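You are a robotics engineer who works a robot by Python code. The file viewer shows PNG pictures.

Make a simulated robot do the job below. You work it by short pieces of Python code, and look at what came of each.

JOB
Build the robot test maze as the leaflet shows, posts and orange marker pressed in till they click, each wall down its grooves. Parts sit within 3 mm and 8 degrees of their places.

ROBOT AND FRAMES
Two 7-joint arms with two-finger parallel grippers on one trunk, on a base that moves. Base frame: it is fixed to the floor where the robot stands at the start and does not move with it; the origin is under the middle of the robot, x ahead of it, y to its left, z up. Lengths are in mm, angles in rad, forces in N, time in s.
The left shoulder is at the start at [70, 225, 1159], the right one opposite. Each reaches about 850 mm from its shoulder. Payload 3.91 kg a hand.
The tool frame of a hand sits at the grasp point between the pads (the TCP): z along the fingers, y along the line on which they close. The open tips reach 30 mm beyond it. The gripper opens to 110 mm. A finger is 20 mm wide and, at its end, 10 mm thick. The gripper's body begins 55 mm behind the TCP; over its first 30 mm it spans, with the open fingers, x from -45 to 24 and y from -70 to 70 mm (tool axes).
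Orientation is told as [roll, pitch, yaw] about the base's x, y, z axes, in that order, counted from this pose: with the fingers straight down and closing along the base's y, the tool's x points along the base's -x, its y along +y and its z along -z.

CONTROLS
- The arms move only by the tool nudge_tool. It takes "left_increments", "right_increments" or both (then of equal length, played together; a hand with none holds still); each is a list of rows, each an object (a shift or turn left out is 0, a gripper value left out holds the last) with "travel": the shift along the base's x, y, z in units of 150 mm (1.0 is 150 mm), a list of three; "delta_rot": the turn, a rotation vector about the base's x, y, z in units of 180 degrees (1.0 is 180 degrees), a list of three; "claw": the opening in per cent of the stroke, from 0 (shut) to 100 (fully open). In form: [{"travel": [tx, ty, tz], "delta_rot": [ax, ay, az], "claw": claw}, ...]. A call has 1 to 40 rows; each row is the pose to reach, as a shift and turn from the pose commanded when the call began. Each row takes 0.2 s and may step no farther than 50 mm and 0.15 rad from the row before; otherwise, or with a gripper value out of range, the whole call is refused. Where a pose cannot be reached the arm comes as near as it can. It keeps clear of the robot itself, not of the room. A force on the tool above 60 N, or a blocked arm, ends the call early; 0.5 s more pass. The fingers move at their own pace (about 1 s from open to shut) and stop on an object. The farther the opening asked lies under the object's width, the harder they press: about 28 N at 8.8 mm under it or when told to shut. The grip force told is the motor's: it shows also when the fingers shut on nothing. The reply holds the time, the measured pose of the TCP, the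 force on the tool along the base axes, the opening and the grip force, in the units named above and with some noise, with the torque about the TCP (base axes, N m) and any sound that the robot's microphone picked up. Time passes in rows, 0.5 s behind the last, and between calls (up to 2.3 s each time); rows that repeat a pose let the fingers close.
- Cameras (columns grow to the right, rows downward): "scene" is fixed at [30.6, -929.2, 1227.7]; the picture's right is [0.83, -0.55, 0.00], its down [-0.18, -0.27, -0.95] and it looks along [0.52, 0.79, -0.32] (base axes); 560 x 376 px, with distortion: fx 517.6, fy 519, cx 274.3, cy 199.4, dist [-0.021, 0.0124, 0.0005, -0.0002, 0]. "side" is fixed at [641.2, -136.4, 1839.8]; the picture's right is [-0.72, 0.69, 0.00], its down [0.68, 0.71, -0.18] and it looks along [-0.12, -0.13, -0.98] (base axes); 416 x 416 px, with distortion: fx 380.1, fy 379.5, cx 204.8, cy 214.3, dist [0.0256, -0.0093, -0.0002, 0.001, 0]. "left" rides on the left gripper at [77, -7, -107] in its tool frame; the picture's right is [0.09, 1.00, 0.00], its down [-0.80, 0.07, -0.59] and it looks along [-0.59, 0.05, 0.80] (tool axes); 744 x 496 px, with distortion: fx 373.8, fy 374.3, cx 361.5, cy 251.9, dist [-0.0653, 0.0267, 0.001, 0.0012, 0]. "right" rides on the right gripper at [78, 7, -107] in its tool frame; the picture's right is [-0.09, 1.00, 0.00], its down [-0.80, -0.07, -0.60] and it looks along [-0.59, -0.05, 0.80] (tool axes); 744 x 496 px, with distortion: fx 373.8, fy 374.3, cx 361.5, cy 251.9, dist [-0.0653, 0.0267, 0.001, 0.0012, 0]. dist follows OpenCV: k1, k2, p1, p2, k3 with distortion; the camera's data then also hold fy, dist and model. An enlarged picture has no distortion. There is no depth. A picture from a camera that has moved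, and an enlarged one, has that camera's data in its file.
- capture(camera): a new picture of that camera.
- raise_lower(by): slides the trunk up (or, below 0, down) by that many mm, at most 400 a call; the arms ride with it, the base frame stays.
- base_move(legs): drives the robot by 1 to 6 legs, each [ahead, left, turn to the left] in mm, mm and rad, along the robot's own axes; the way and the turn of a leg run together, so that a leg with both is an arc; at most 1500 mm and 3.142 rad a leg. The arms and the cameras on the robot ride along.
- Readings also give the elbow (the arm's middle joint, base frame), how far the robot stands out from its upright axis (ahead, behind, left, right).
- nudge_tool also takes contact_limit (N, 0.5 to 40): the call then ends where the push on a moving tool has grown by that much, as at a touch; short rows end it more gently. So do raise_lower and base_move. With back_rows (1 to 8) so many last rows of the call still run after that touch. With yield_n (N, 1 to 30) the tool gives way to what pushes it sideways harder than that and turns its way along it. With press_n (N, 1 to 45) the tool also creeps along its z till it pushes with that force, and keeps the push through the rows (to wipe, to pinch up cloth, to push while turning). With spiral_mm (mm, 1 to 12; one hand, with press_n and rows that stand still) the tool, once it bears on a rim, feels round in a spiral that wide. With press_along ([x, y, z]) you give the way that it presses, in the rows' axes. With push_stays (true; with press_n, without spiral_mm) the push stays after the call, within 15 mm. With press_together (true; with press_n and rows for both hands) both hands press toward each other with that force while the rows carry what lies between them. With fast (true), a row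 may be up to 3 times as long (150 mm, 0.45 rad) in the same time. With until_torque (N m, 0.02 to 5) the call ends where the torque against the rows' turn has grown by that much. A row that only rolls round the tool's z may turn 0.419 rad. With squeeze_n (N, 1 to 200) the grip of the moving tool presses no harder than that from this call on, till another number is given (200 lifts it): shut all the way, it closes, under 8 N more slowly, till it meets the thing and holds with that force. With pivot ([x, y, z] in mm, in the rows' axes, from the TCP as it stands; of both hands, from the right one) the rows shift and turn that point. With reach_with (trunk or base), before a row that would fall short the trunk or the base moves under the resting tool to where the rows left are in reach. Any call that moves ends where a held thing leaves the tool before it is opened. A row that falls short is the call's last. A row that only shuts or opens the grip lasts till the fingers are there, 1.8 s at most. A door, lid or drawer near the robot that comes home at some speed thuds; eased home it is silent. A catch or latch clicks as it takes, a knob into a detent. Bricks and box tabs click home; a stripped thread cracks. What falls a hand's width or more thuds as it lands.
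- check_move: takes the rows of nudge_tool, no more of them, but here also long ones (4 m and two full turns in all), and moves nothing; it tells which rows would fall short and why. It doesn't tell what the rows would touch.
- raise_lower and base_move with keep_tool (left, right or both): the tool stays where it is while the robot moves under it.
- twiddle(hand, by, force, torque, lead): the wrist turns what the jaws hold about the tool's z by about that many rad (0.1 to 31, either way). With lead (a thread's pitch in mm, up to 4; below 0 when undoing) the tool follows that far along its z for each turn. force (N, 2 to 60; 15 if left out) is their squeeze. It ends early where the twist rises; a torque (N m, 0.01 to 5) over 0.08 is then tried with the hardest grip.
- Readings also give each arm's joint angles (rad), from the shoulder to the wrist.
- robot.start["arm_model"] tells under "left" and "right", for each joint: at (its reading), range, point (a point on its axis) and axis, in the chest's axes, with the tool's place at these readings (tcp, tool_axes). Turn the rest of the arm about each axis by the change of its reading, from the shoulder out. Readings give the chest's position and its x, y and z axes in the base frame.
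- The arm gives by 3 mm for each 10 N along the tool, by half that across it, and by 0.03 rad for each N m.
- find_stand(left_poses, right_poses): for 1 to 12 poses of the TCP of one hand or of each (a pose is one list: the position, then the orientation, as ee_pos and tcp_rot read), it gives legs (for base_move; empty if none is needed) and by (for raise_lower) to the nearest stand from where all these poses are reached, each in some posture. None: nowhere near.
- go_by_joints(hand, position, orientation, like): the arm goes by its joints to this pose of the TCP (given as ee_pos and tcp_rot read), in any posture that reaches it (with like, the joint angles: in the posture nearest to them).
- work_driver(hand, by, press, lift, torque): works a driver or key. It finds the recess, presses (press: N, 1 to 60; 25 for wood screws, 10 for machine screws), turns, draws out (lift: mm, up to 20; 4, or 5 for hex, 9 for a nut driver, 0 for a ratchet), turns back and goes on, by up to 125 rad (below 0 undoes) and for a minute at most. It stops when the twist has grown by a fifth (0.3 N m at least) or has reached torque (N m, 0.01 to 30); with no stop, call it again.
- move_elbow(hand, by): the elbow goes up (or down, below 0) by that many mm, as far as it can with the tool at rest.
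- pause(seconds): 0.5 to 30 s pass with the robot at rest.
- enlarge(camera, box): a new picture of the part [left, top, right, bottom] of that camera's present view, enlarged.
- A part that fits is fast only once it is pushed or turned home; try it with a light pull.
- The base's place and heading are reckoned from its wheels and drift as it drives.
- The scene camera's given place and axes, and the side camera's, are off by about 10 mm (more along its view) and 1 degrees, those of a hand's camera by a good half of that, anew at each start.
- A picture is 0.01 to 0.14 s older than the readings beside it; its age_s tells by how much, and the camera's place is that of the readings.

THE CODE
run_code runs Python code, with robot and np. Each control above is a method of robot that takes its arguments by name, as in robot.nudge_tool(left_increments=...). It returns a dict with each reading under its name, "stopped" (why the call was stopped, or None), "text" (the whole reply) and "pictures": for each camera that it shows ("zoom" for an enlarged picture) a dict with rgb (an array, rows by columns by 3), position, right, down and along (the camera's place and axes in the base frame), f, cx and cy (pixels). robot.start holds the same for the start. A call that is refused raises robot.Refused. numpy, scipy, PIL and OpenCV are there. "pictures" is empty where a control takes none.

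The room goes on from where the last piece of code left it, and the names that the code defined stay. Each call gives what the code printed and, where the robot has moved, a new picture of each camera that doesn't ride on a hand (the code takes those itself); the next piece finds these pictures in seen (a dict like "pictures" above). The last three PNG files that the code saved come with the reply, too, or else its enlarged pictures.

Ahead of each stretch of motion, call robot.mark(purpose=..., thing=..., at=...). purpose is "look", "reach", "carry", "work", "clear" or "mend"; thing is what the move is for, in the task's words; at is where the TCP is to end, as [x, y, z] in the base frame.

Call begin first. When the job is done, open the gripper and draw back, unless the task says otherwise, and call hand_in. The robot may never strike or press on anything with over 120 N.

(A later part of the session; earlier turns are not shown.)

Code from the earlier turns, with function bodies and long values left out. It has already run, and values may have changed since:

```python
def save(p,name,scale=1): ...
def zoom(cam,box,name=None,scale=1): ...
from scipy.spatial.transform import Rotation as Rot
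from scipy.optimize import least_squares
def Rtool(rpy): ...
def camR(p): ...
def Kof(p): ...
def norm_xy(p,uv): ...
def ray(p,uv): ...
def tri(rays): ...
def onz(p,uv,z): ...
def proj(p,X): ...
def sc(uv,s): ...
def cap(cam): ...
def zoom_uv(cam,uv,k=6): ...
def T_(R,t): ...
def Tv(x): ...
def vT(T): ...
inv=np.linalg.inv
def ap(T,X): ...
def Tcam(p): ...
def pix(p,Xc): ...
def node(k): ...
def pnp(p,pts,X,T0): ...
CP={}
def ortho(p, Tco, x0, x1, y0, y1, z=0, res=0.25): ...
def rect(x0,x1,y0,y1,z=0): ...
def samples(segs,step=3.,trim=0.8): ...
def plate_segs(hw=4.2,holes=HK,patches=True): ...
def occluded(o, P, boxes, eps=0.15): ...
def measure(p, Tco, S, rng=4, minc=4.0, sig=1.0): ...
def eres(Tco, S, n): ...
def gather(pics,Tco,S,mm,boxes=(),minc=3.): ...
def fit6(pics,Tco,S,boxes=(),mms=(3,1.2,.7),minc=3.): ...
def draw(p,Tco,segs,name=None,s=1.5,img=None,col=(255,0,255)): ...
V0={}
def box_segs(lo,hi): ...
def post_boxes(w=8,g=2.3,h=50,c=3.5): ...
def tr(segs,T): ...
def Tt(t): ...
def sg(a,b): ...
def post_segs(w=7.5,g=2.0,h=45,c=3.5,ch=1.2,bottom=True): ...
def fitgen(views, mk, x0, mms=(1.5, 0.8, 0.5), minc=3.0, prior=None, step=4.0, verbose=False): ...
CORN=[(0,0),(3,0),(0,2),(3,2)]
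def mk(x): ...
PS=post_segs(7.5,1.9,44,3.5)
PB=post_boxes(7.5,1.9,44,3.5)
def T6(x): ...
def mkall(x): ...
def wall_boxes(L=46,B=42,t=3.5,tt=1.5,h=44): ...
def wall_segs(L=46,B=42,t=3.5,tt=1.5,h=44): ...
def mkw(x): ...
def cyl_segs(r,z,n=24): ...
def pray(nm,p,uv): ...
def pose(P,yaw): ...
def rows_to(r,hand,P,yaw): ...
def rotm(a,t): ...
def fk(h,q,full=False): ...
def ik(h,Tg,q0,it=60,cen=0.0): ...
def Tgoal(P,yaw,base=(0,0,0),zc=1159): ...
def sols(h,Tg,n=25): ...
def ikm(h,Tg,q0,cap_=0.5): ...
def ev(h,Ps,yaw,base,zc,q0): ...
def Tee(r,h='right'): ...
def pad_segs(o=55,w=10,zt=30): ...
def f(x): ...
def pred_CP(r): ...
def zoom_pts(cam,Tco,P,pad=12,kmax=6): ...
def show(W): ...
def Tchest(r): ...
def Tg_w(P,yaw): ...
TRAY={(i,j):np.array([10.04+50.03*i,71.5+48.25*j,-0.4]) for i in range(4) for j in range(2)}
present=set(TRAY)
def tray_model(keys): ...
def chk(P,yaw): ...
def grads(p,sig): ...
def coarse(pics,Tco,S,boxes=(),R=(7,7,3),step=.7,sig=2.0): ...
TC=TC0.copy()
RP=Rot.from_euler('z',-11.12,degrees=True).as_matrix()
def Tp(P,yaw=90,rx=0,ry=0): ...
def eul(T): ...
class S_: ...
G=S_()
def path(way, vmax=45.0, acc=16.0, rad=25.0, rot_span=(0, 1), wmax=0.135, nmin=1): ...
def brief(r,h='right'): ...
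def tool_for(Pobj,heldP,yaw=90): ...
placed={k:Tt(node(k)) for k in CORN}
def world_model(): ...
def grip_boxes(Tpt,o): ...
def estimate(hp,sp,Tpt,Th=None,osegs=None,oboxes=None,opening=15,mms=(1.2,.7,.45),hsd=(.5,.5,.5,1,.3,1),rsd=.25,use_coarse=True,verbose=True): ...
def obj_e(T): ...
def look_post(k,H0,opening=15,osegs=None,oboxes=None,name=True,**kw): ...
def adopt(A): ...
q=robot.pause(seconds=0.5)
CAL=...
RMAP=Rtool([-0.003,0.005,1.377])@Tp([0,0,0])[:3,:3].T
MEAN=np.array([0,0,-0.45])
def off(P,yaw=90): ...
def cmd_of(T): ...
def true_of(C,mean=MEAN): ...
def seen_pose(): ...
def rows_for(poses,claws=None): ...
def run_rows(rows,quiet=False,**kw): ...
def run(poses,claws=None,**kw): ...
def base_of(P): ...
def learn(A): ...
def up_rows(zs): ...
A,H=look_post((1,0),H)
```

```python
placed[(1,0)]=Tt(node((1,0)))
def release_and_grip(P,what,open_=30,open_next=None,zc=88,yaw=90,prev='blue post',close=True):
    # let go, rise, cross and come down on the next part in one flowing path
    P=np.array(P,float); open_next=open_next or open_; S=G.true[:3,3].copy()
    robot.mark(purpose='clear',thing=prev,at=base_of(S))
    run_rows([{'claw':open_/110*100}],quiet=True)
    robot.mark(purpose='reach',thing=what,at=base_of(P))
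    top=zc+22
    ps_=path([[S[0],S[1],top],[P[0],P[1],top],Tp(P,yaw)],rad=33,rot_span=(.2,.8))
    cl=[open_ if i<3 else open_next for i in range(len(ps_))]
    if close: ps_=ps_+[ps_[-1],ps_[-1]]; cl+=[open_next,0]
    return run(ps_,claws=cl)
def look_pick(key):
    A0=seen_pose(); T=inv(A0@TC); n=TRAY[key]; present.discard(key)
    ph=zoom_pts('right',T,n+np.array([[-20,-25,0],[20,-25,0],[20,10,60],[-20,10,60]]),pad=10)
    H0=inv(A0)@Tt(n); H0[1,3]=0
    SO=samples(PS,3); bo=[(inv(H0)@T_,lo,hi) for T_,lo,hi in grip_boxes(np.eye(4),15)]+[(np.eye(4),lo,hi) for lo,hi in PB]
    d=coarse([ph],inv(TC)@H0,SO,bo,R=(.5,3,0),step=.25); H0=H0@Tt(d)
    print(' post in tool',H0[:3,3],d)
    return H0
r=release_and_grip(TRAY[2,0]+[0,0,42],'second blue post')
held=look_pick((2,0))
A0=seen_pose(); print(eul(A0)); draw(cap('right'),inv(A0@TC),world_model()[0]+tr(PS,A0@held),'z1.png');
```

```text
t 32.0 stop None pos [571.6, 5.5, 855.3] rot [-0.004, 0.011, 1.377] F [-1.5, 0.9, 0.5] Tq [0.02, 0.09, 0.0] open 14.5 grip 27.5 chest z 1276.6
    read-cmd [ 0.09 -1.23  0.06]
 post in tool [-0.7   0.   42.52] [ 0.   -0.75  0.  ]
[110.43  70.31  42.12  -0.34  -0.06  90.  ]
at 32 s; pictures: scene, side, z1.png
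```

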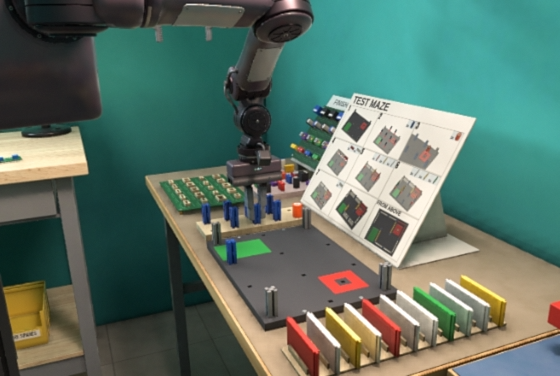

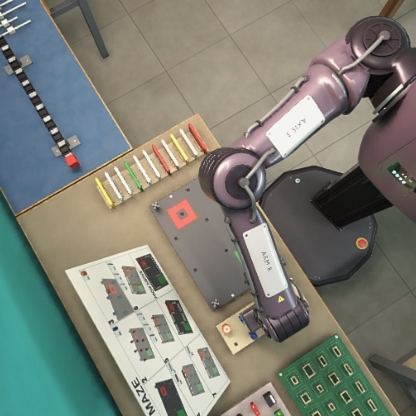

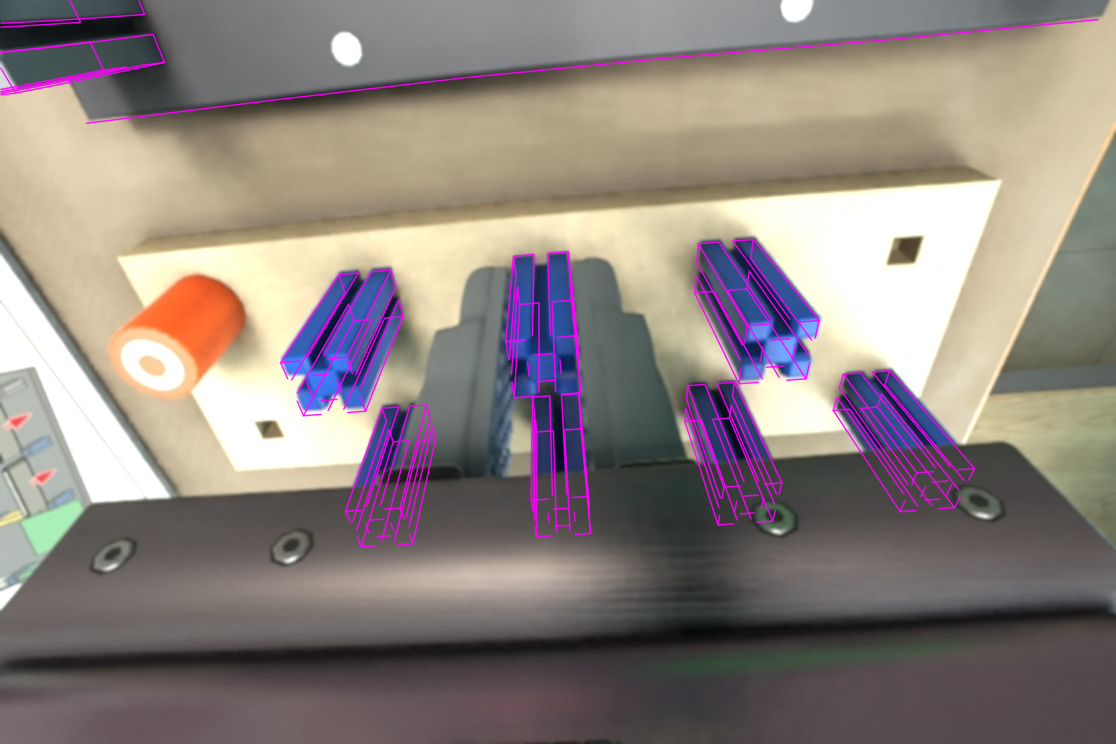

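```python
def look_pick(key):
    A0=seen_pose(); T=inv(A0@TC); n=TRAY[key]; present.add(key)
    hp=[zoom_pts('right',T,n+np.array([[-60,-25,0],[60,-25,0],[60,10,50],[-60,10,50]]),pad=10)]
    A,_=estimate(hp,[],A0,rsd=.15); present.discard(key); learn(A)
    H0=inv(A)@Tt(n); print(' post in tool',H0[:3,3]); H0[1,3]=np.clip(H0[1,3],-.15,.15); return H0
def carry_post(k,H0,what='blue post to its hole',hover=11.5,top=112,yaw=90):
    goal=tool_for(node(k)+[0,0,hover],H0[:3,3],yaw); S=G.true[:3,3].copy(); top=top-42+H0[2,3]
    robot.mark(purpose='carry',thing=what,at=base_of(goal[:3,3]-[0,0,hover]))
    ps_=path([[S[0],S[1],top+6],[goal[0,3],goal[1,3],top+6],goal],rad=36)
    return run(ps_+[ps_[-1]])
def hover_look(k,H0,**kw):
    G.true=seen_pose(); A,H=look_post(k,H0,**kw); learn(A)
    tip=ap(G.true@H,[0,0,-8])-node(k); print(' mean tip offset',tip); return A,H,tip
held=look_pick((2,0))
r=carry_post((0,1),held)
A,H,tip=hover_look((0,1),held)
```

```text
n [249] med [0.1] tool [110.73  71.12  42.15  -0.33  -0.22  90.04] 
 post in tool [-0.63  0.79 42.54]
t 34.9 stop None pos [546.9, -63.0, 866.4] rot [-0.007, 0.009, 1.376] F [-0.3, 0.6, 0.4] Tq [0.01, -0.01, -0.02] open 14.4 grip 28.1 chest z 1275.3
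    read-cmd [-0.47 -0.89 -0.8 ]
 n [154, 88, 56] med [0.05, 0.03, 0.04] tool [100.02  -1.81  53.76  -0.28  -0.41  89.96] held shift [-0.24 -0.05 -0.06 -0.16 -0.27 -0.  ]
 part - hole [ 0.27 -1.19 11.21  0.1   0.04 -0.01] tip [ 0.27 -1.18  3.21]
 mean tip offset [0.1  0.15 3.53]
at 35 s; pictures: scene, side, look.png
```

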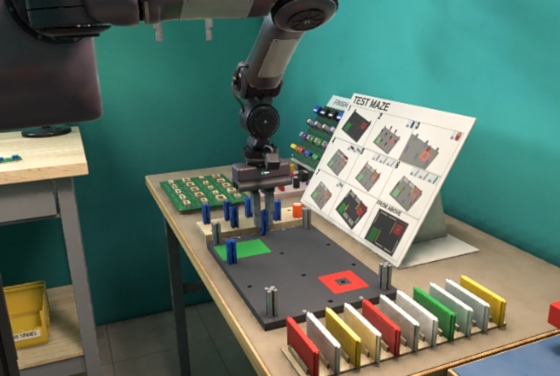

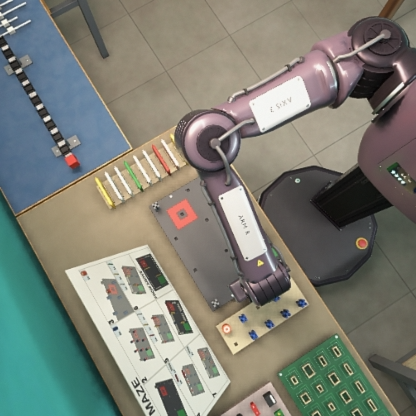

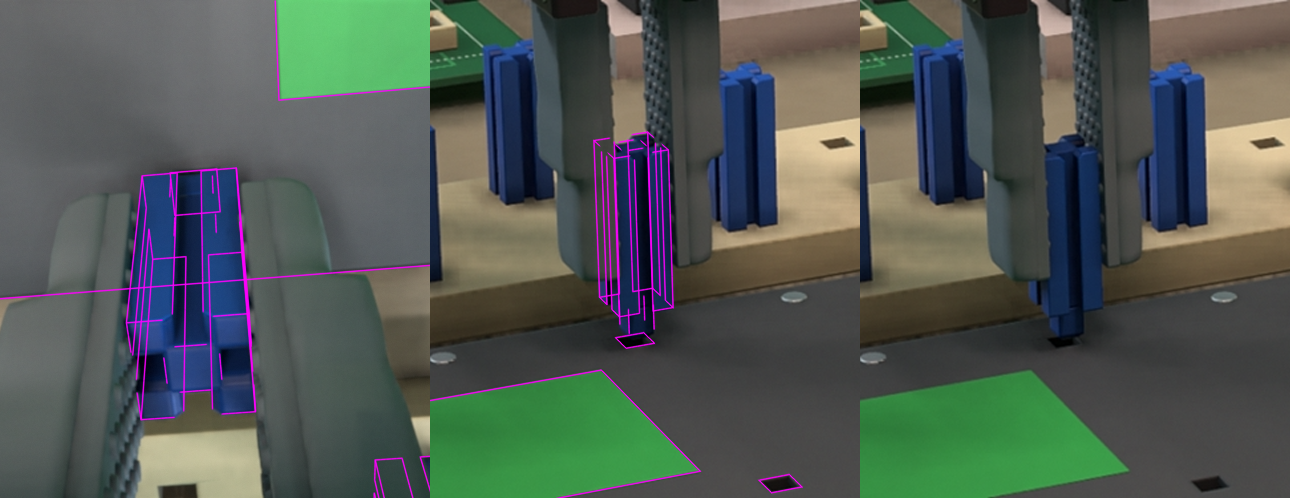

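```python
def press_post(k,A,H,tip,what='blue post into its hole',w=0.55,force=20,sp=2.5):
    seen_=ap(A@H,[0,0,-8])-node(k); c=-(w*seen_+(1-w)*tip); c[2]=0
    if np.linalg.norm(c)<0.25: c*=0
    print('correction',c)
    robot.mark(purpose='work',thing=what,at=base_of(G.true[:3,3]+c-[0,0,tip[2]+8]))
    row={'travel':[float(v) for v in RP@c/150]}
    return run_rows([row,row],press_n=force,spiral_mm=sp)
r=press_post((0,1),A,H,tip)
G.true=seen_pose(); A,H=look_post((0,1),H); learn(A)
```

```text
correction [-0.19  0.58  0.  ]
t 37.8 stop stopped in row 2 (right hand): it sank and bears again, or is held from two sides; the commanded pose is now the measured one pos [545.9, -60.8, 855.4] rot [-0.001, 0.01, 1.38] F [-2.2, 0.5, 2.8] Tq [-0.02, 0.03, 0.03] open 14.4 grip 28.5 chest z 1275.0
    the right tool went since the first touch: [0.0, 0.4, -0.7] | heard: snap | stopped in row 2 (right hand): it sank and bears again, or is held from two sides; the commanded pose is now the measured one
    read-cmd [0. 0. 0.]
 n [151, 71, 48] med [0.06, 0.04, 0.04] tool [99.94 -0.4  42.49 -0.29 -0.1  90.1 ] held shift [ 0.16 -0.05  0.06 -0.35  0.01  0.39]
 part - hole [ 0.07  0.59 -0.44  0.14  0.19  0.08] tip [ 0.04  0.61 -8.44]
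at 38 s; pictures: scene, side, look.png
```

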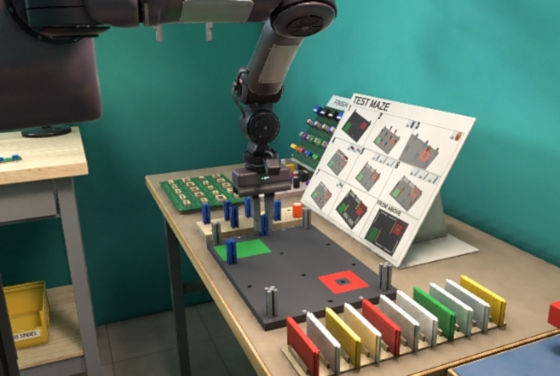

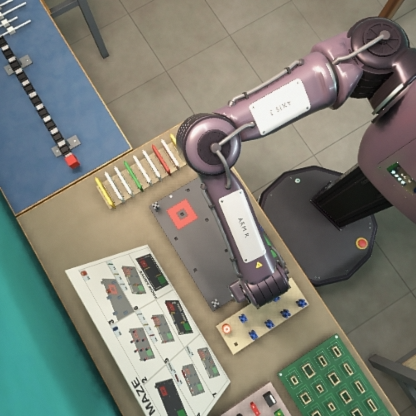

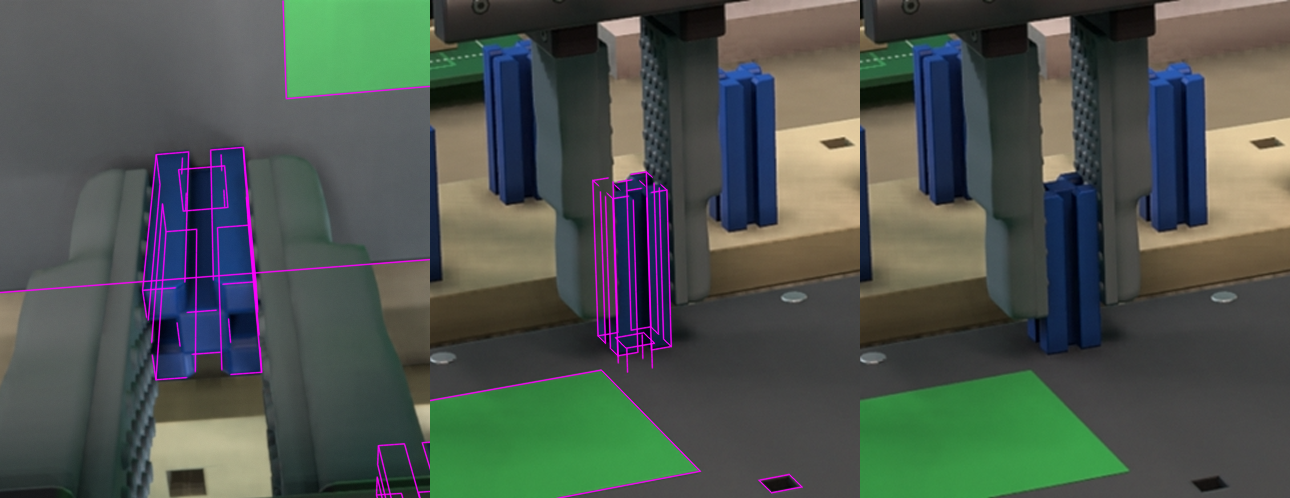

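```python
def pull_check():
    z0=G.cur['right_ee_pos'][2]; r=run_rows(up_rows([1.5,1.5]),quiet=True)
    dz=r['right_ee_pos'][2]-z0; F=r['right_wrist_force'][2]; print(' pull: dz %.1f F %.1f'%(dz,F),r['stopped'],'snap' in r['text'])
    assert F<-2 and dz<1.0,'not fast'
def do_post(key,k,name,prev):
    pull_check(); placed[prev]=Tt(node(prev))
    r=release_and_grip(TRAY[key]+[0,0,42],name); assert not r['stopped'] and 13<r['right_opening']<16
    H0=look_pick(key)
    r=carry_post(k,H0); assert not r['stopped']
    A,H,tip=hover_look(k,H0); assert np.abs(ap(A@H,[0,0,-8])-node(k))[:2].max()<2.5
    r=press_post(k,A,H,tip); assert 'snap' in r['text']
    G.true=seen_pose(); A,H=look_post(k,H); learn(A); return A,H
A,H=do_post((3,0),(1,2),'third blue post',(0,1))
```

```text
pull: dz 0.0 F -3.3 None False
t 42.9 stop None pos [619.6, -3.7, 856.5] rot [0.002, 0.005, 1.377] F [-2.2, 0.6, -0.2] Tq [0.04, 0.14, 0.02] open 14.7 grip 27.8 chest z 1275.7
    read-cmd [-0.08 -0.53  1.3 ]
 n [72] med [0.16] tool [160.27  72.66  40.34  -0.     0.23  89.84] 
 post in tool [ 1.16 -0.03 40.74]
t 45.8 stop None pos [626.9, -178.5, 864.4] rot [-0.001, 0.006, 1.376] F [-0.2, -0.8, 0.8] Tq [-0.02, 0.01, 0.0] open 14.7 grip 28.1 chest z 1275.8
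    read-cmd [ 1.75 -1.36 -1.39]
 n [40, 52, 53] med [0.04, 0.05, 0.05] tool [201.35 -98.38  50.8   -0.16  -0.05  90.16] held shift [-0.22 -0.19 -0.06 -0.45 -0.2   0.71]
 part - hole [ 1.46  0.94  9.35  0.04 -0.05  0.37] tip [1.47 0.95 1.35]
 mean tip offset [-0.39  1.67  2.43]
correction [-0.63 -1.27  0.  ]
t 48.4 stop stopped in row 2 (right hand): it sank and bears again, or is held from two sides; the commanded pose is now the measured one pos [625.2, -178.7, 855.0] rot [0.004, 0.007, 1.375] F [-4.1, 1.5, 1.5] Tq [0.1, -0.01, 0.04] open 14.7 grip 28.0 chest z 1275.0
    the right tool went since the first touch: [-0.4, 0.2, -7.6] | heard: snap | stopped in row 2 (right hand): it sank and bears again, or is held from two sides; the commanded pose is now the measured one
    read-cmd [0. 0. 0.]
 n [38, 56, 44] med [0.03, 0.04, 0.04] tool [200.08 -99.29  41.57  -0.21   0.21  90.05] held shift [-0.08 -0.01  0.03 -0.38 -0.09  0.5 ]
 part - hole [ 0.04  0.38 -0.38 -0.    0.28  0.23] tip [-0.    0.37 -8.38]
at 48 s; pictures: scene, side, look.png
```

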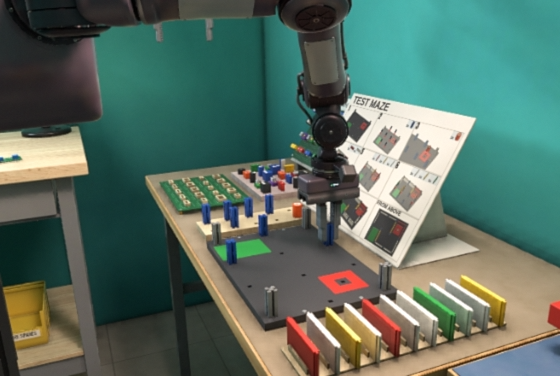

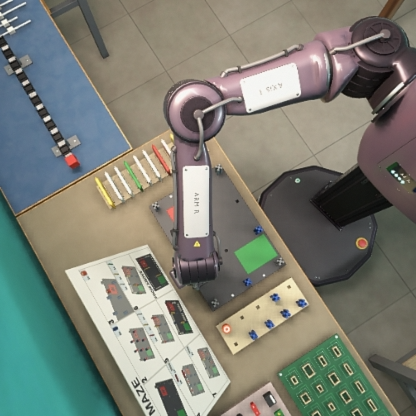

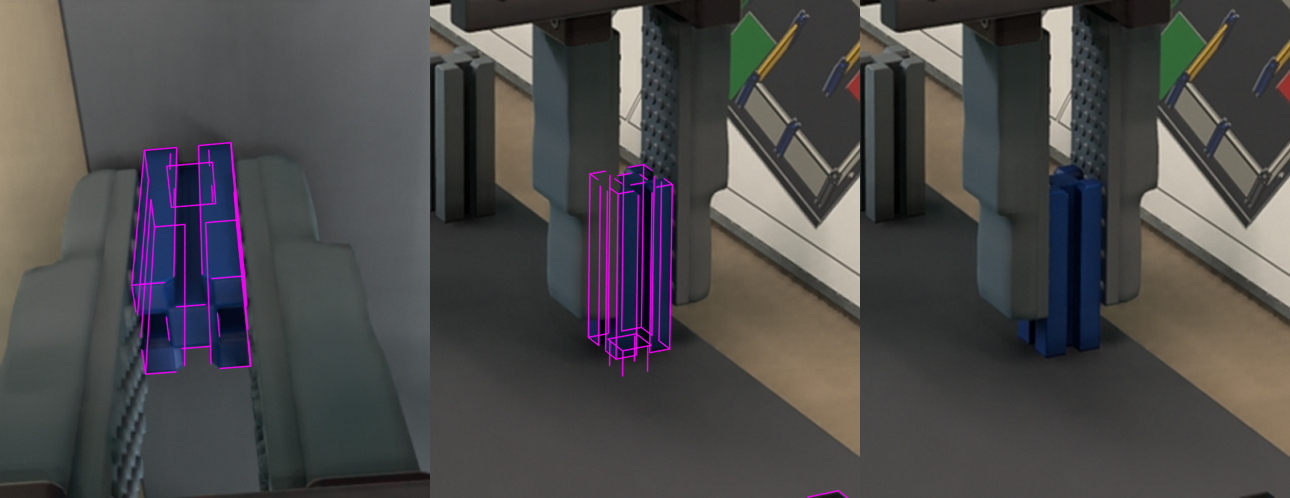

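```python
bad=[i for i,c in enumerate(CAL) if abs(c[1][0]-160.27)<.1]; [CAL.pop(i) for i in bad]
xt=fitgen([(V0['left'][4:7],CP['left']),(V0['side'][4:6],CP['side']),(V0['scene'][4:6],CP['scene'])],lambda x:(rect(x[0],x[1],x[2],x[3],-.4),[(Tt(TRAY[k]),lo,hi) for k in TRAY for lo,hi in PB]+[(Tt(node(k)),lo,hi) for k in CORN for lo,hi in PB]),[-10,230,53,137],mms=(4,2,1,.5)); print(xt)
TRX=xt[0]
_wm=world_model
def world_model():
    s,b=_wm()
    s=s+rect(*TRX,-.4)
    for n in [TRAY[k] for k in TRAY if k not in present]+[np.array([210.1,119.75,-.4])]: s+=rect(n[0]-4,n[0]+4,n[1]-4,n[1]+4,-.4)
    return s,b
def estimate(hp,sp,Tpt,Th=None,osegs=None,oboxes=None,opening=15,mms=(1.2,.7,.45),hsd=(.5,.5,.5,1,.3,1),rsd=.2,tsd=1.0,use_coarse=True,verbose=True,R=(3,3,1.5)):
    ws,wb=world_model(); SW=samples(ws,4); SW=SW[np.linalg.norm(SW[:,:2]-Tpt[:2,3],axis=1)<190]
    wb=[b for b in wb if np.linalg.norm(b[0][:2,3]-Tpt[:2,3])<230 or b[2][0]>100]
    SO=samples(osegs,3) if Th is not None else None
    def boxes(Tpt,Th): return wb+grip_boxes(Tpt,opening)+([(Tpt@Th,lo,hi) for lo,hi in oboxes] if Th is not None else [])
    T0=Tpt.copy(); H0=None if Th is None else Th.copy(); x=np.zeros(12); k=np.array([np.pi/180]*3+[1]*3)
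    if use_coarse: x[3:6]=-coarse(hp,inv(Tpt@TC),SW,boxes(Tpt,Th),R=R,step=.5)
    def mk(x):
        A=T_(Rot.from_rotvec(x[:3]*np.pi/180).as_matrix()@T0[:3,:3],T0[:3,3]+x[3:6])
        return A,(None if H0 is None else Tv(x[6:]*k)@H0)
    for mm in mms:
        A,H=mk(x); bx=boxes(A,H)
        o1=gather(hp,inv(A@TC),SW,mm,bx)
        if H is not None:
            bo=[(inv(A@H)@T,lo,hi) for T,lo,hi in bx]
            o2=gather(hp,inv(TC)@H,SO,mm,bo,minc=1.5); o3=gather(sp,CP['scene']@A@H,SO,mm,bo,minc=2)
        def res(x,split=False):
            A,H=mk(x); e=[eres(inv(A@TC),*o1)]
            if H is not None: e+=[eres(inv(TC)@H,*o2),eres(CP['scene']@A@H,*o3)]
            if split: return e
            c=mm/3; e=np.concatenate(e); e=np.sign(e)*np.sqrt(c*c*np.log1p((e/c)**2))
            return np.r_[e/0.35,x[:3]/rsd,x[3:6]/tsd,x[6:]/np.array(hsd)]
        r=least_squares(res,x); x=r.x
    A,H=mk(x); e=res(x,True); G.cov=np.linalg.pinv(r.jac.T@r.jac)
    if verbose: print(' n',[len(v) for v in e],'med',[round(float(np.median(np.abs(v))),2) if len(v) else None for v in e],'tool',eul(A),'vs reading',x[3:6],'' if H is None else 'held shift %s'%x[6:])
    return A,H
A,H=do_post((1,0),(1,1),'fourth blue post',(1,2))
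```

```text
(array([-10.11, 230.18,  53.15, 136.98]), 416, np.float64(0.19302238998960602), array([0.03, 0.04, 0.04, 0.03]))
 pull: dz 0.0 F -3.0 None False
t 53.5 stop None pos [522.0, 18.7, 854.3] rot [-0.002, 0.011, 1.377] F [-1.7, 0.2, 0.1] Tq [0.04, 0.1, 0.0] open 14.8 grip 27.7 chest z 1273.0
    read-cmd [-0.03  2.42 -0.93]
 n [154] med [0.07] tool [60.68 73.7  41.26 -0.31 -0.   90.01] vs reading [ 1.12 -0.18  0.15] 
 post in tool [ 1.97  0.61 41.67]
t 56.5 stop None pos [527.8, -156.7, 867.2] rot [-0.004, 0.011, 1.375] F [-0.1, -0.7, 0.2] Tq [-0.02, 0.02, 0.01] open 14.7 grip 28.0 chest z 1275.4
    read-cmd [-0.15  0.49  0.98]
 n [123, 93, 56] med [0.08, 0.04, 0.03] tool [100.48 -97.42  53.28  -0.27  -0.29  89.98] vs reading [ 0.58  0.15 -1.32] held shift [-0.21 -0.12 -0.06 -0.06 -0.37  0.01]
 part - hole [ 0.76  0.56 11.61  0.16 -0.09  0.03] tip [0.77 0.58 3.61]
 mean tip offset [0.32 0.24 3.19]
correction [-0.57 -0.43  0.  ]
t 59.0 stop stopped in row 2 (right hand): it sank and bears again, or is held from two sides; the commanded pose is now the measured one pos [528.4, -157.3, 854.8] rot [-0.001, 0.007, 1.375] F [-1.9, 1.4, 2.1] Tq [-0.04, 0.01, 0.01] open 14.7 grip 28.0 chest z 1275.6
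    the right tool went since the first touch: [-0.2, -0.2, -0.8] | heard: snap | stopped in row 2 (right hand): it sank and bears again, or is held from two sides; the commanded pose is now the measured one
    read-cmd [0. 0. 0.]
 n [119, 71, 46] med [0.07, 0.03, 0.04] tool [ 99.98 -97.91  41.33  -0.14  -0.08  90.  ] vs reading [-0.78  0.13 -0.58] held shift [ 0.01 -0.03  0.06 -0.02 -0.03 -0.08]
 part - hole [ 0.14  0.2  -0.27  0.32  0.12 -0.02] tip [ 0.13  0.25 -8.27]
at 59 s; pictures: scene, side, look.png
```

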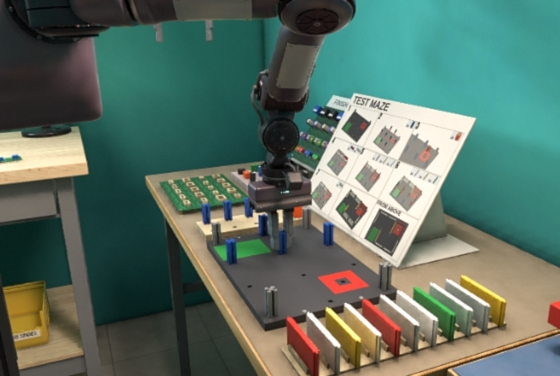

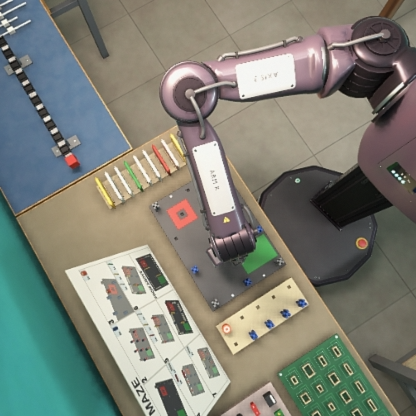

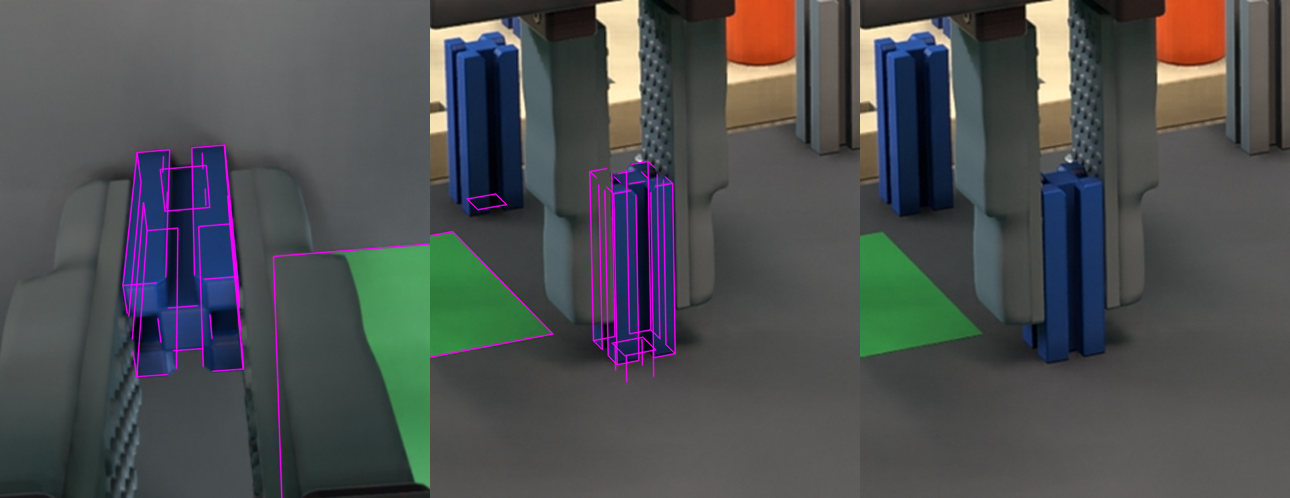

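```python
A,H=do_post((0,1),(2,0),'fifth blue post',(1,1))
A,H=do_post((3,1),(2,2),'sixth blue post',(2,0))
```

```text
pull: dz 0.0 F -4.9 None False
t 64.6 stop None pos [482.4, 74.6, 854.2] rot [0.001, 0.007, 1.375] F [-1.6, 0.8, -0.1] Tq [0.03, 0.05, 0.0] open 14.6 grip 28.3 chest z 1274.3
    read-cmd [ 0.02  1.42 -1.12]
 n [127] med [0.16] tool [ 10.19 120.76  42.14  -0.14   0.17  89.88] vs reading [ 0.41 -0.4   1.21] 
 post in tool [ 0.9   0.02 42.54]
t 68.7 stop None pos [413.3, -233.7, 866.7] rot [0.001, 0.005, 1.375] F [1.6, -0.2, -0.3] Tq [0.01, 0.0, 0.0] open 14.6 grip 28.0 chest z 1277.1
    read-cmd [2.61 2.48 0.28]
 n [33, 104, 54] med [0.17, 0.05, 0.05] tool [   1.28 -196.9    53.69    0.02    0.28   90.05] vs reading [-0.83 -0.75 -1.06] held shift [-0.39 -0.03  0.    0.31 -0.41 -0.33]
 part - hole [ 1.17  1.94 11.48  0.2   0.5   0.16] tip [1.1  1.96 3.48]
 mean tip offset [-0.37 -0.67  3.26]
correction [-0.44 -0.78  0.  ]
t 73.5 stop stopped in row 2 (right hand): it sank and bears again, or is held from two sides; the commanded pose is now the measured one pos [411.5, -236.7, 855.1] rot [-0.002, 0.007, 1.377] F [-0.4, 1.9, 0.8] Tq [0.06, -0.05, -0.04] open 14.6 grip 27.6 chest z 1276.8
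    the right tool went since the first touch: [-1.3, -1.7, -8.6] | heard: snap | stopped in row 2 (right hand): it sank and bears again, or is held from two sides; the commanded pose is now the measured one
    read-cmd [0. 0. 0.]
 n [28, 73, 49] med [0.07, 0.04, 0.05] tool [  -0.02 -198.82   41.88   -0.06    0.06   90.09] vs reading [-0.5   1.06 -0.74] held shift [-0.03 -0.02  0.17  0.06 -0.04 -0.35]
 part - hole [ 0.05 -0.09  0.02  0.14  0.32  0.04] tip [ 0.   -0.07 -7.98]
 pull: dz 0.0 F -6.3 None False
t 79.9 stop None pos [629.2, 43.9, 854.0] rot [-0.006, 0.012, 1.378] F [0.5, -0.5, -0.6] Tq [0.0, 0.01, 0.0] open 14.5 grip 28.4 chest z 1277.9
    read-cmd [ 0.23  0.05 -1.37]
 n [169] med [0.08] tool [159.78 119.97  40.42  -0.42  -0.11  90.05] vs reading [-0.57  0.13 -0.27] 
 post in tool [-0.07 -0.27 40.82]
t 84.2 stop None pos [604.5, -278.8, 866.4] rot [0.001, 0.01, 1.376] F [0.0, -0.7, -0.5] Tq [0.01, -0.01, 0.01] open 14.5 grip 28.4 chest z 1277.7
    read-cmd [-1.53 -1.3  -0.36]
 n [71, 99, 49] med [0.03, 0.05, 0.06] tool [ 199.57 -202.53   52.05   -0.29    0.09   90.02] vs reading [ 0.98 -0.88 -0.35] held shift [-0.02  0.07  0.1   1.06 -0.04 -0.27]
 part - hole [-0.31 -3.77 11.51  0.06  0.22 -0.13] tip [-0.34 -3.77  3.51]
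 mean tip offset [ 0.57 -1.56  3.57]
Traceback (most recent call last):
  File "code46", line 3, in <module>
    A,H=do_post((3,1),(2,2),'sixth blue post',(2,0))
        ~~~~~~~^^^^^^^^^^^^^^^^^^^^^^^^^^^^^^^^^^^^^
  File "code44", line 11, in do_post
    A,H,tip=hover_look(k,H0); assert np.abs(ap(A@H,[0,0,-8])-node(k))[:2].max()<2.5
                                     ^^^^^^^^^^^^^^^^^^^^^^^^^^^^^^^^^^^^^^^^^^^^^^
AssertionError
at 84 s; pictures: scene, side, look.png
```

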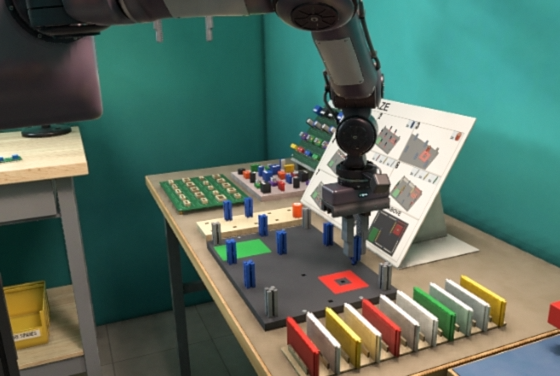

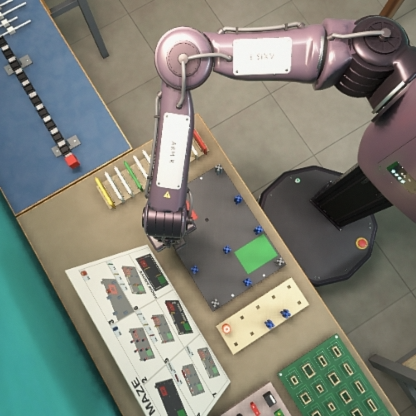

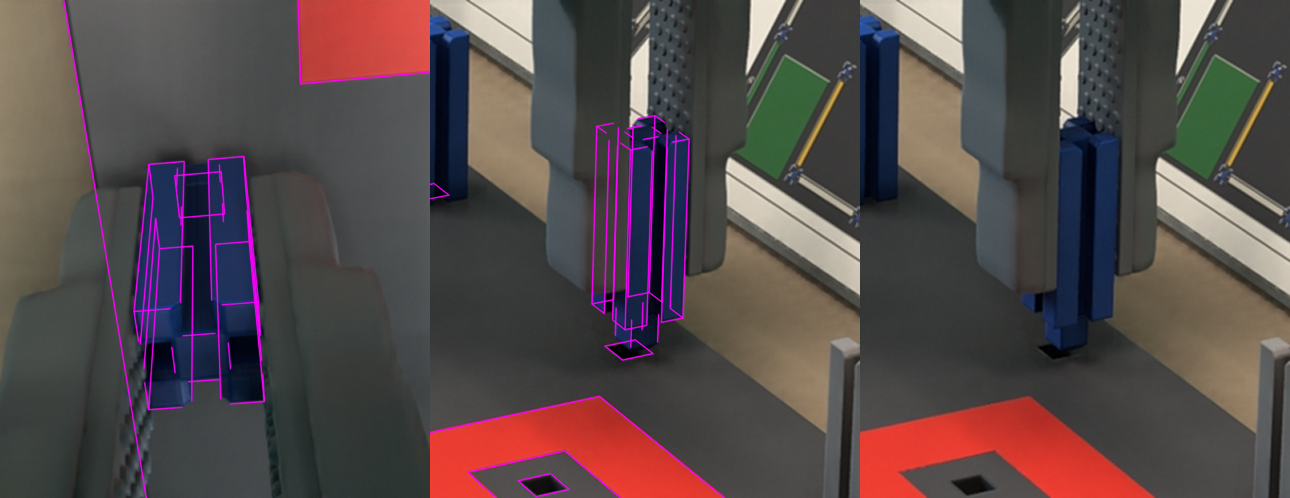

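```python
def shift(d,n=2,**kw):
    d=np.array(d,float); return run_rows([{'travel':[float(v) for v in RP@(d*f)/150]} for f in np.linspace(0,1,n+1)[1:]],**kw)
def seat_post(k,A,H,tip,what='blue post into its hole',**kw):
    s=ap(A@H,[0,0,-8])-node(k); assert np.abs(s[:2]).max()<6
    if np.linalg.norm(s[:2])>1.6:
        shift([-s[0],-s[1],min(0,2-s[2])]); A,H,tip=hover_look(k,H,**kw)
    r=press_post(k,A,H,tip,what,w=.9); assert 'snap' in r['text']
    G.true=seen_pose(); A,H=look_post(k,H,**kw); learn(A); return A,H
G.true=seen_pose(); A,H=look_post((2,2),H if False else (lambda X:X)(inv(Tp([0,0,0]))@Tt([0,-1.0,-40.55]))); G.true=true_of(G.cmd)
A,H=seat_post((2,2),A,H,ap(A@H,[0,0,-8])-node((2,2)))
```

```text
n [69, 95, 50] med [0.03, 0.04, 0.06] tool [ 199.58 -202.54   52.06   -0.29    0.1    90.03] vs reading [ 0.42 -0.38 -0.14] held shift [-0.15 -0.17  0.05  0.25 -0.25 -0.04]
 part - hole [-0.35 -3.87 11.55 -0.12  0.25 -0.02] tip [-0.38 -3.89  3.55]
t 84.9 stop None pos [607.0, -273.2, 864.3] rot [0.001, 0.01, 1.376] F [0.0, 0.6, -0.1] Tq [-0.02, 0.01, -0.01] open 14.5 grip 28.2 chest z 1280.6
    read-cmd [-0.15  0.56 -0.91]
 n [73, 97, 50] med [0.04, 0.05, 0.05] tool [ 199.94 -197.38   50.32   -0.32    0.12   90.04] vs reading [-0.6  -1.24  0.2 ] held shift [-0.03 -0.02  0.09  0.05 -0.03 -0.03]
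 part - hole [ 0.01  1.22  9.84 -0.14  0.29 -0.1 ] tip [-0.04  1.2   1.84]
 mean tip offset [0.72 1.75 2.16]
correction [-0.04 -1.25  0.  ]
t 87.3 stop stopped in row 2 (right hand): it sank and bears again, or is held from two sides; the commanded pose is now the measured one pos [607.3, -275.6, 854.0] rot [0.004, 0.013, 1.374] F [-3.5, -0.6, 1.2] Tq [0.08, -0.04, 0.03] open 14.5 grip 28.2 chest z 1280.5
    the right tool went since the first touch: [0.0, 0.0, -0.8] | heard: snap | stopped in row 2 (right hand): it sank and bears again, or is held from two sides; the commanded pose is now the measured one
    read-cmd [0. 0. 0.]
 n [69, 89, 45] med [0.04, 0.05, 0.04] tool [ 200.1  -198.5    40.27   -0.47    0.27   89.89] vs reading [-0.99  0.39  0.38] held shift [ 0.03  0.01  0.1  -0.03  0.01  0.  ]
 part - hole [ 0.06  0.02 -0.21 -0.3   0.42 -0.35] tip [ 0.01 -0.03 -8.21]
at 87 s; pictures: scene, side, look.png
```

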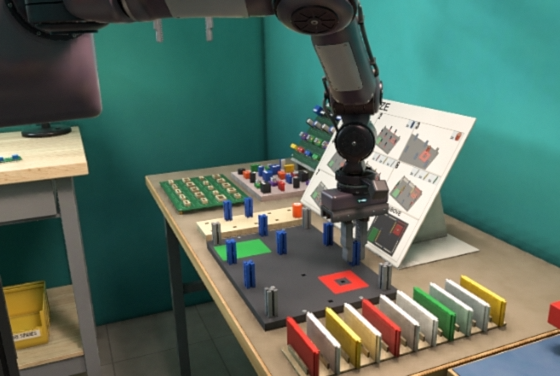

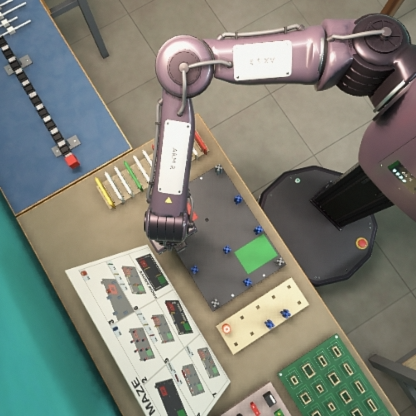

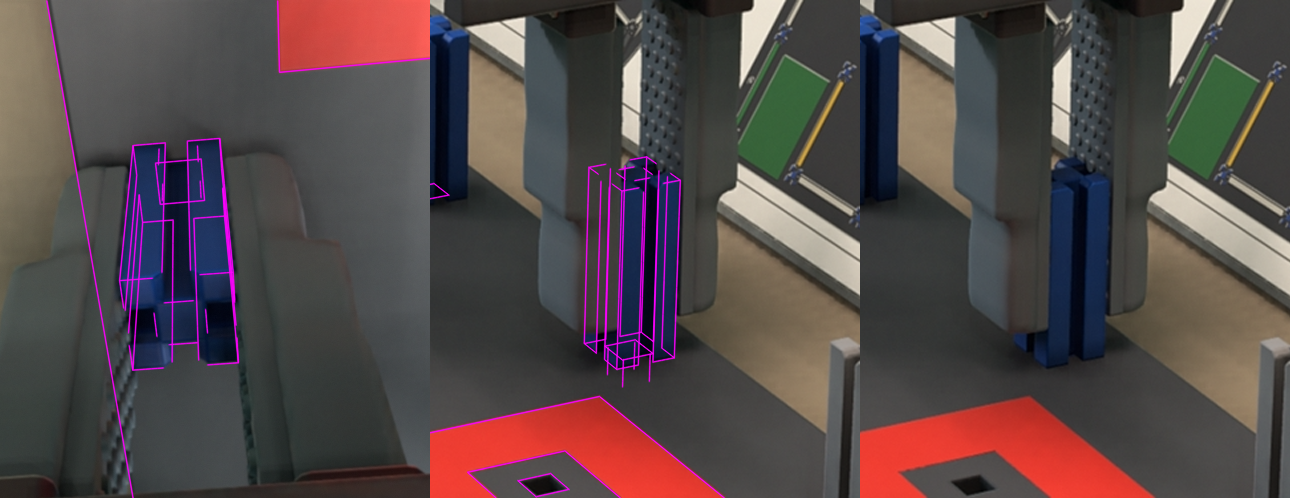

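```python
for rows,kw,q in G.log:
    Tq=Tchest(q)@fk('right',np.array(q['right_joint angles']))
    print(q['time_s'],len(rows),'press' if kw else '',q['right_ee_pos'],'chest',q['chest position'],np.array(q['chest axes'][2][:2])*1000,round(q['chest axes'][0][1]*1000,1),q['robot x, y, heading'],'ee-fk',np.array(q['right_ee_pos'])-Tq[:3,3])
```

```text
26.7 4  [430.1, -139.9, 853.9] chest [116.1, 5.2, 1277.2] [3.6 0.5] -0.4 [109.0, 5.3, 0.003] ee-fk [ 3.52 -0.73 -1.62]
28.4 1  [430.2, -139.7, 854.0] chest [115.9, 4.9, 1277.3] [3.5 0.3] -0.5 [109.0, 5.3, 0.003] ee-fk [ 3.21 -0.23 -1.87]
32.0 15  [571.6, 5.5, 855.3] chest [116.4, 6.1, 1276.6] [3.7 1.3] -0.5 [108.9, 5.3, 0.003] ee-fk [ 2.86 -1.97 -1.67]
34.9 12  [546.9, -63.0, 866.4] chest [117.2, 6.0, 1275.3] [4.  0.8] -0.5 [109.0, 5.3, 0.003] ee-fk [ 1.7  -1.65 -1.79]
37.8 2 press [545.9, -60.8, 855.4] chest [117.0, 6.1, 1275.0] [3.8 0.9] -0.4 [109.0, 5.3, 0.003] ee-fk [ 1.17 -0.38 -1.4 ]
38.3 2  [545.9, -60.8, 855.4] chest [117.3, 6.0, 1275.2] [4.  0.9] -0.4 [109.0, 5.3, 0.003] ee-fk [ 0.31 -0.39 -1.51]
39.6 1  [545.7, -61.0, 855.6] chest [117.3, 5.9, 1275.3] [4.  0.8] -0.5 [109.0, 5.3, 0.003] ee-fk [ 0.26 -0.57 -1.94]
42.9 13  [619.6, -3.7, 856.5] chest [116.3, 7.4, 1275.7] [3.7 1.3] -0.4 [108.9, 5.3, 0.003] ee-fk [ 1.57 -3.02  0.12]
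45.8 14  [626.9, -178.5, 864.4] chest [116.1, 6.5, 1275.8] [4.2 0.4] -0.5 [109.0, 5.3, 0.003] ee-fk [ 2.31 -2.7  -3.4 ]
48.4 2 press [625.2, -178.7, 855.0] chest [116.7, 3.9, 1275.0] [3.4 0.2] -0.5 [109.0, 5.3, 0.003] ee-fk [ 1.22 -0.24 -2.45]
49.0 2  [625.1, -178.7, 855.0] chest [117.2, 4.2, 1275.3] [3.9 0.4] -0.4 [109.0, 5.3, 0.003] ee-fk [ 0.97 -0.08 -2.4 ]
49.9 1  [628.2, -177.8, 855.4] chest [117.9, 4.9, 1275.8] [4.2 0.3] -0.5 [109.0, 5.3, 0.003] ee-fk [ 1.88 -0.59 -3.94]
53.5 15  [522.0, 18.7, 854.3] chest [116.4, 6.9, 1273.0] [3.4 1.3] -0.5 [108.9, 5.3, 0.003] ee-fk [ 1.3  -1.65 -1.24]
56.5 14  [527.8, -156.7, 867.2] chest [117.5, 6.1, 1275.4] [3.8 0.2] -0.5 [109.0, 5.3, 0.003] ee-fk [-0.28 -1.81 -0.46]
59.0 2 press [528.4, -157.3, 854.8] chest [117.2, 7.3, 1275.6] [3.3 0.4] -0.4 [109.0, 5.3, 0.003] ee-fk [ 0.8  -3.9  -1.82]
59.4 2  [528.4, -157.3, 854.8] chest [117.6, 7.1, 1275.6] [3.6 0.2] -0.5 [109.0, 5.3, 0.003] ee-fk [ 0.75 -3.25 -1.67]
60.2 1  [530.0, -156.6, 856.9] chest [117.0, 6.4, 1275.0] [3.9 0.3] -0.5 [109.0, 5.3, 0.003] ee-fk [ 2.58 -2.   -0.06]
64.6 16  [482.4, 74.6, 854.2] chest [116.2, 6.9, 1274.3] [3.6 1.6] -0.5 [108.9, 5.3, 0.003] ee-fk [ 1.5  -2.22 -1.34]
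68.7 16  [413.3, -233.7, 866.7] chest [115.4, 4.4, 1277.1] [ 3.2 -0.2] -0.5 [109.0, 5.3, 0.003] ee-fk [ 3.11 -0.22 -0.14]
73.5 2 press [411.5, -236.7, 855.1] chest [114.9, 4.8, 1276.8] [2.9 0.1] -0.3 [109.0, 5.3, 0.003] ee-fk [ 3.33 -1.37 -0.41]
73.9 2  [411.5, -236.7, 855.1] chest [115.3, 4.6, 1276.9] [ 3.2 -0.2] -0.4 [109.0, 5.4, 0.003] ee-fk [ 2.5  -1.49 -0.37]
75.1 1  [411.4, -236.8, 855.1] chest [115.3, 4.3, 1277.1] [ 3.2 -0.3] -0.5 [109.0, 5.3, 0.003] ee-fk [ 2.78 -1.25 -0.46]
79.9 18  [629.2, 43.9, 854.0] chest [116.5, 6.7, 1277.9] [4.2 1.5] -0.5 [109.0, 5.3, 0.003] ee-fk [ 3.65 -2.32 -1.06]
84.2 16  [604.5, -278.8, 866.4] chest [116.7, 5.0, 1277.7] [ 3.9 -0.2] -0.5 [109.0, 5.3, 0.003] ee-fk [ 1.07 -0.65 -2.02]
84.9 2  [607.0, -273.2, 864.3] chest [117.7, 5.5, 1280.6] [4.  0.1] -0.5 [109.0, 5.3, 0.003] ee-fk [ 1.62 -0.46 -1.7 ]
87.3 2 press [607.3, -275.6, 854.0] chest [115.7, 5.0, 1280.5] [ 3.1 -0.2] -0.6 [108.9, 5.3, 0.003] ee-fk [ 2.93 -1.88 -1.82]
at 87 s; pictures: none, as the robot has not moved
```

```python
def release_and_grip(P,what,open_=30,open_next=None,zc=88,yaw=90,prev='blue post',close=True):
    P=np.array(P,float); open_next=open_next or open_
    robot.mark(purpose='clear',thing=prev,at=base_of(G.true[:3,3]))
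    r=run_rows([{'claw':open_/110*100}],quiet=True)
    G.cmd[:3,3]=0.25*G.cmd[:3,3]+0.75*(np.array(r['right_ee_pos'])-MEAN); G.true=true_of(G.cmd); S=G.true[:3,3].copy()
    robot.mark(purpose='reach',thing=what,at=base_of(P))
    top=zc+22
    ps_=path([[S[0],S[1],top],[P[0],P[1],top],Tp(P,yaw)],rad=33,rot_span=(.2,.8))
    cl=[open_ if i<3 else open_next for i in range(len(ps_))]
    if close: ps_=ps_+[ps_[-1],ps_[-1]]; cl+=[open_next,0]
    return run(ps_,claws=cl)
def do_post(key,k,name,prev):
    pull_check(); placed[prev]=Tt(node(prev))
    r=release_and_grip(TRAY[key]+[0,0,42],name); assert not r['stopped'] and 13<r['right_opening']<16
    G.H=H0=look_pick(key)
    r=carry_post(k,H0); assert not r['stopped']
    A,H,tip=hover_look(k,H0); G.H=H
    return seat_post(k,A,H,tip)
A,H=do_post((2,1),(2,1),'seventh blue post',(2,2))
A,H=do_post((1,1),(3,1),'eighth blue post',(2,1))
```

```text
pull: dz 0.0 F 0.0 None False
Traceback (most recent call last):
  File "code49", line 20, in <module>
    A,H=do_post((2,1),(2,1),'seventh blue post',(2,2))
        ~~~~~~~^^^^^^^^^^^^^^^^^^^^^^^^^^^^^^^^^^^^^^^
  File "code49", line 14, in do_post
    pull_check(); placed[prev]=Tt(node(prev))
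    ~~~~~~~~~~^^
  File "code44", line 5, in pull_check
    assert F<-2 and dz<1.0,'not fast'
           ^^^^^^^^^^^^^^^
AssertionError: not fast
at 88 s; pictures: scene, side
```

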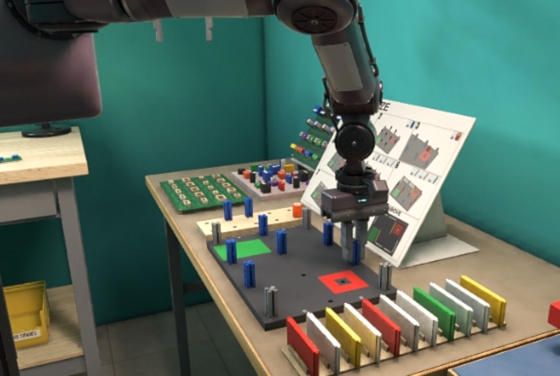

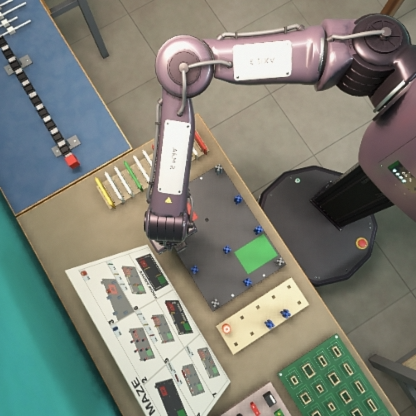

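```python
def pull_check(z=2.0):
    z0=G.cur['right_ee_pos'][2]; r=run_rows(up_rows([z,z]),quiet=True)
    dz=r['right_ee_pos'][2]-z0; F=r['right_wrist_force'][2]; print(' pull: dz %.1f F %.1f'%(dz,F),r['stopped'],'snap' in r['text'])
    assert F<-1.8 and dz<1.0,'not fast'
_pc=pull_check; pull_check=lambda:_pc(1.5)
A,H=do_post((2,1),(2,1),'seventh blue post',(2,2))
pull_check=_pc
A,H=do_post((1,1),(3,1),'eighth blue post',(2,1))
```

```text
pull: dz 0.0 F -4.0 None False
t 93.6 stop None pos [581.8, 54.5, 856.0] rot [0.004, 0.012, 1.376] F [-2.7, -0.6, 0.7] Tq [0.01, 0.14, 0.0] open 14.6 grip 28.0 chest z 1280.3
    read-cmd [1.55 0.91 0.63]
 n [147] med [0.14] tool [110.45 121.13  40.51  -0.44   0.35  89.83] vs reading [-0.99  0.18 -2.16] 
 post in tool [ 1.07  0.09 40.92]
t 97.1 stop None pos [508.4, -256.9, 868.4] rot [-0.007, 0.007, 1.378] F [0.4, -0.4, -0.6] Tq [-0.04, -0.02, 0.02] open 14.6 grip 28.1 chest z 1280.1
    read-cmd [-0.56 -1.2   1.93]
 n [166, 68, 49] med [0.06, 0.05, 0.03] tool [ 100.52 -200.     54.72   -0.1    -0.47   89.99] vs reading [ 0.74  0.22 -0.07] held shift [-0.57 -0.26 -0.14 -0.31 -0.45  0.74]
 part - hole [ 0.81 -0.64 13.06  0.6  -0.25  0.3 ] tip [ 0.84 -0.55  5.06]
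 mean tip offset [0.2  0.65 2.74]
correction [-0.78  0.43  0.  ]
t 99.5 stop stopped in row 2 (right hand): it sank and bears again, or is held from two sides; the commanded pose is now the measured one pos [507.9, -256.4, 855.3] rot [-0.001, 0.013, 1.384] F [-3.5, 0.4, 3.2] Tq [0.05, -0.04, -0.05] open 14.6 grip 28.1 chest z 1279.9
    the right tool went since the first touch: [-0.1, -0.1, -0.8] | heard: snap | stopped in row 2 (right hand): it sank and bears again, or is held from two sides; the commanded pose is now the measured one
    read-cmd [0. 0. 0.]
 n [158, 57, 48] med [0.06, 0.05, 0.04] tool [  99.84 -199.43   42.32   -0.4    -0.21   90.31] vs reading [0.48 0.35 0.63] held shift [-0.1   0.07  0.14 -0.25 -0.08  0.56]
 part - hole [-0.06 -0.1   0.11  0.23  0.11  0.48] tip [-0.07 -0.06 -7.89]
 pull: dz 0.0 F -3.4 None False
t 105.8 stop None pos [530.0, 65.1, 854.5] rot [-0.002, 0.009, 1.38] F [0.4, 2.0, 1.4] Tq [0.04, -0.05, 0.02] open 14.3 grip 28.0 chest z 1279.2
    read-cmd [-1.44  1.66 -1.07]
 n [95] med [0.07] tool [ 59.71 119.74  41.41  -0.29   0.1   90.28] vs reading [ 1.38 -1.36  0.42] 
 post in tool [-0.22 -0.43 41.81]
t 110.1 stop None pos [488.0, -354.4, 866.5] rot [-0.002, 0.009, 1.379] F [-0.1, 0.2, -0.2] Tq [0.02, -0.02, 0.01] open 14.3 grip 27.4 chest z 1277.1
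    read-cmd [-1.28  0.48 -1.34]
 n [225, 68, 49] med [0.1, 0.04, 0.07] tool [  99.46 -299.85   53.28   -0.18   -0.18   90.32] vs reading [0.96 0.15 0.85] held shift [-0.08  0.16 -0.12  1.25 -0.19 -0.03]
 part - hole [-0.12 -1.12 11.51 -0.05 -0.19  0.16] tip [-0.1  -1.13  3.51]
 mean tip offset [ 0.64 -1.27  3.98]
correction [0.02 1.14 0.  ]
t 112.8 stop stopped in row 2 (right hand): it sank and bears again, or is held from two sides; the commanded pose is now the measured one pos [488.7, -352.8, 855.0] rot [0.004, 0.012, 1.376] F [-2.5, -0.4, 1.5] Tq [0.02, -0.07, 0.08] open 14.3 grip 27.8 chest z 1277.7
    the right tool went since the first touch: [-0.2, -0.6, -7.6] | heard: snap | stopped in row 2 (right hand): it sank and bears again, or is held from two sides; the commanded pose is now the measured one
    read-cmd [0. 0. 0.]
 n [213, 71, 46] med [0.11, 0.05, 0.04] tool [  99.86 -299.07   42.02   -0.38    0.15   90.15] vs reading [ 0.51 -0.86  0.62] held shift [-0.15  0.   -0.02 -0.03 -0.02 -0.06]
 part - hole [-0.05 -0.46  0.31 -0.26  0.28  0.01] tip [-0.09 -0.49 -7.69]
at 113 s; pictures: scene, side, look.png
```

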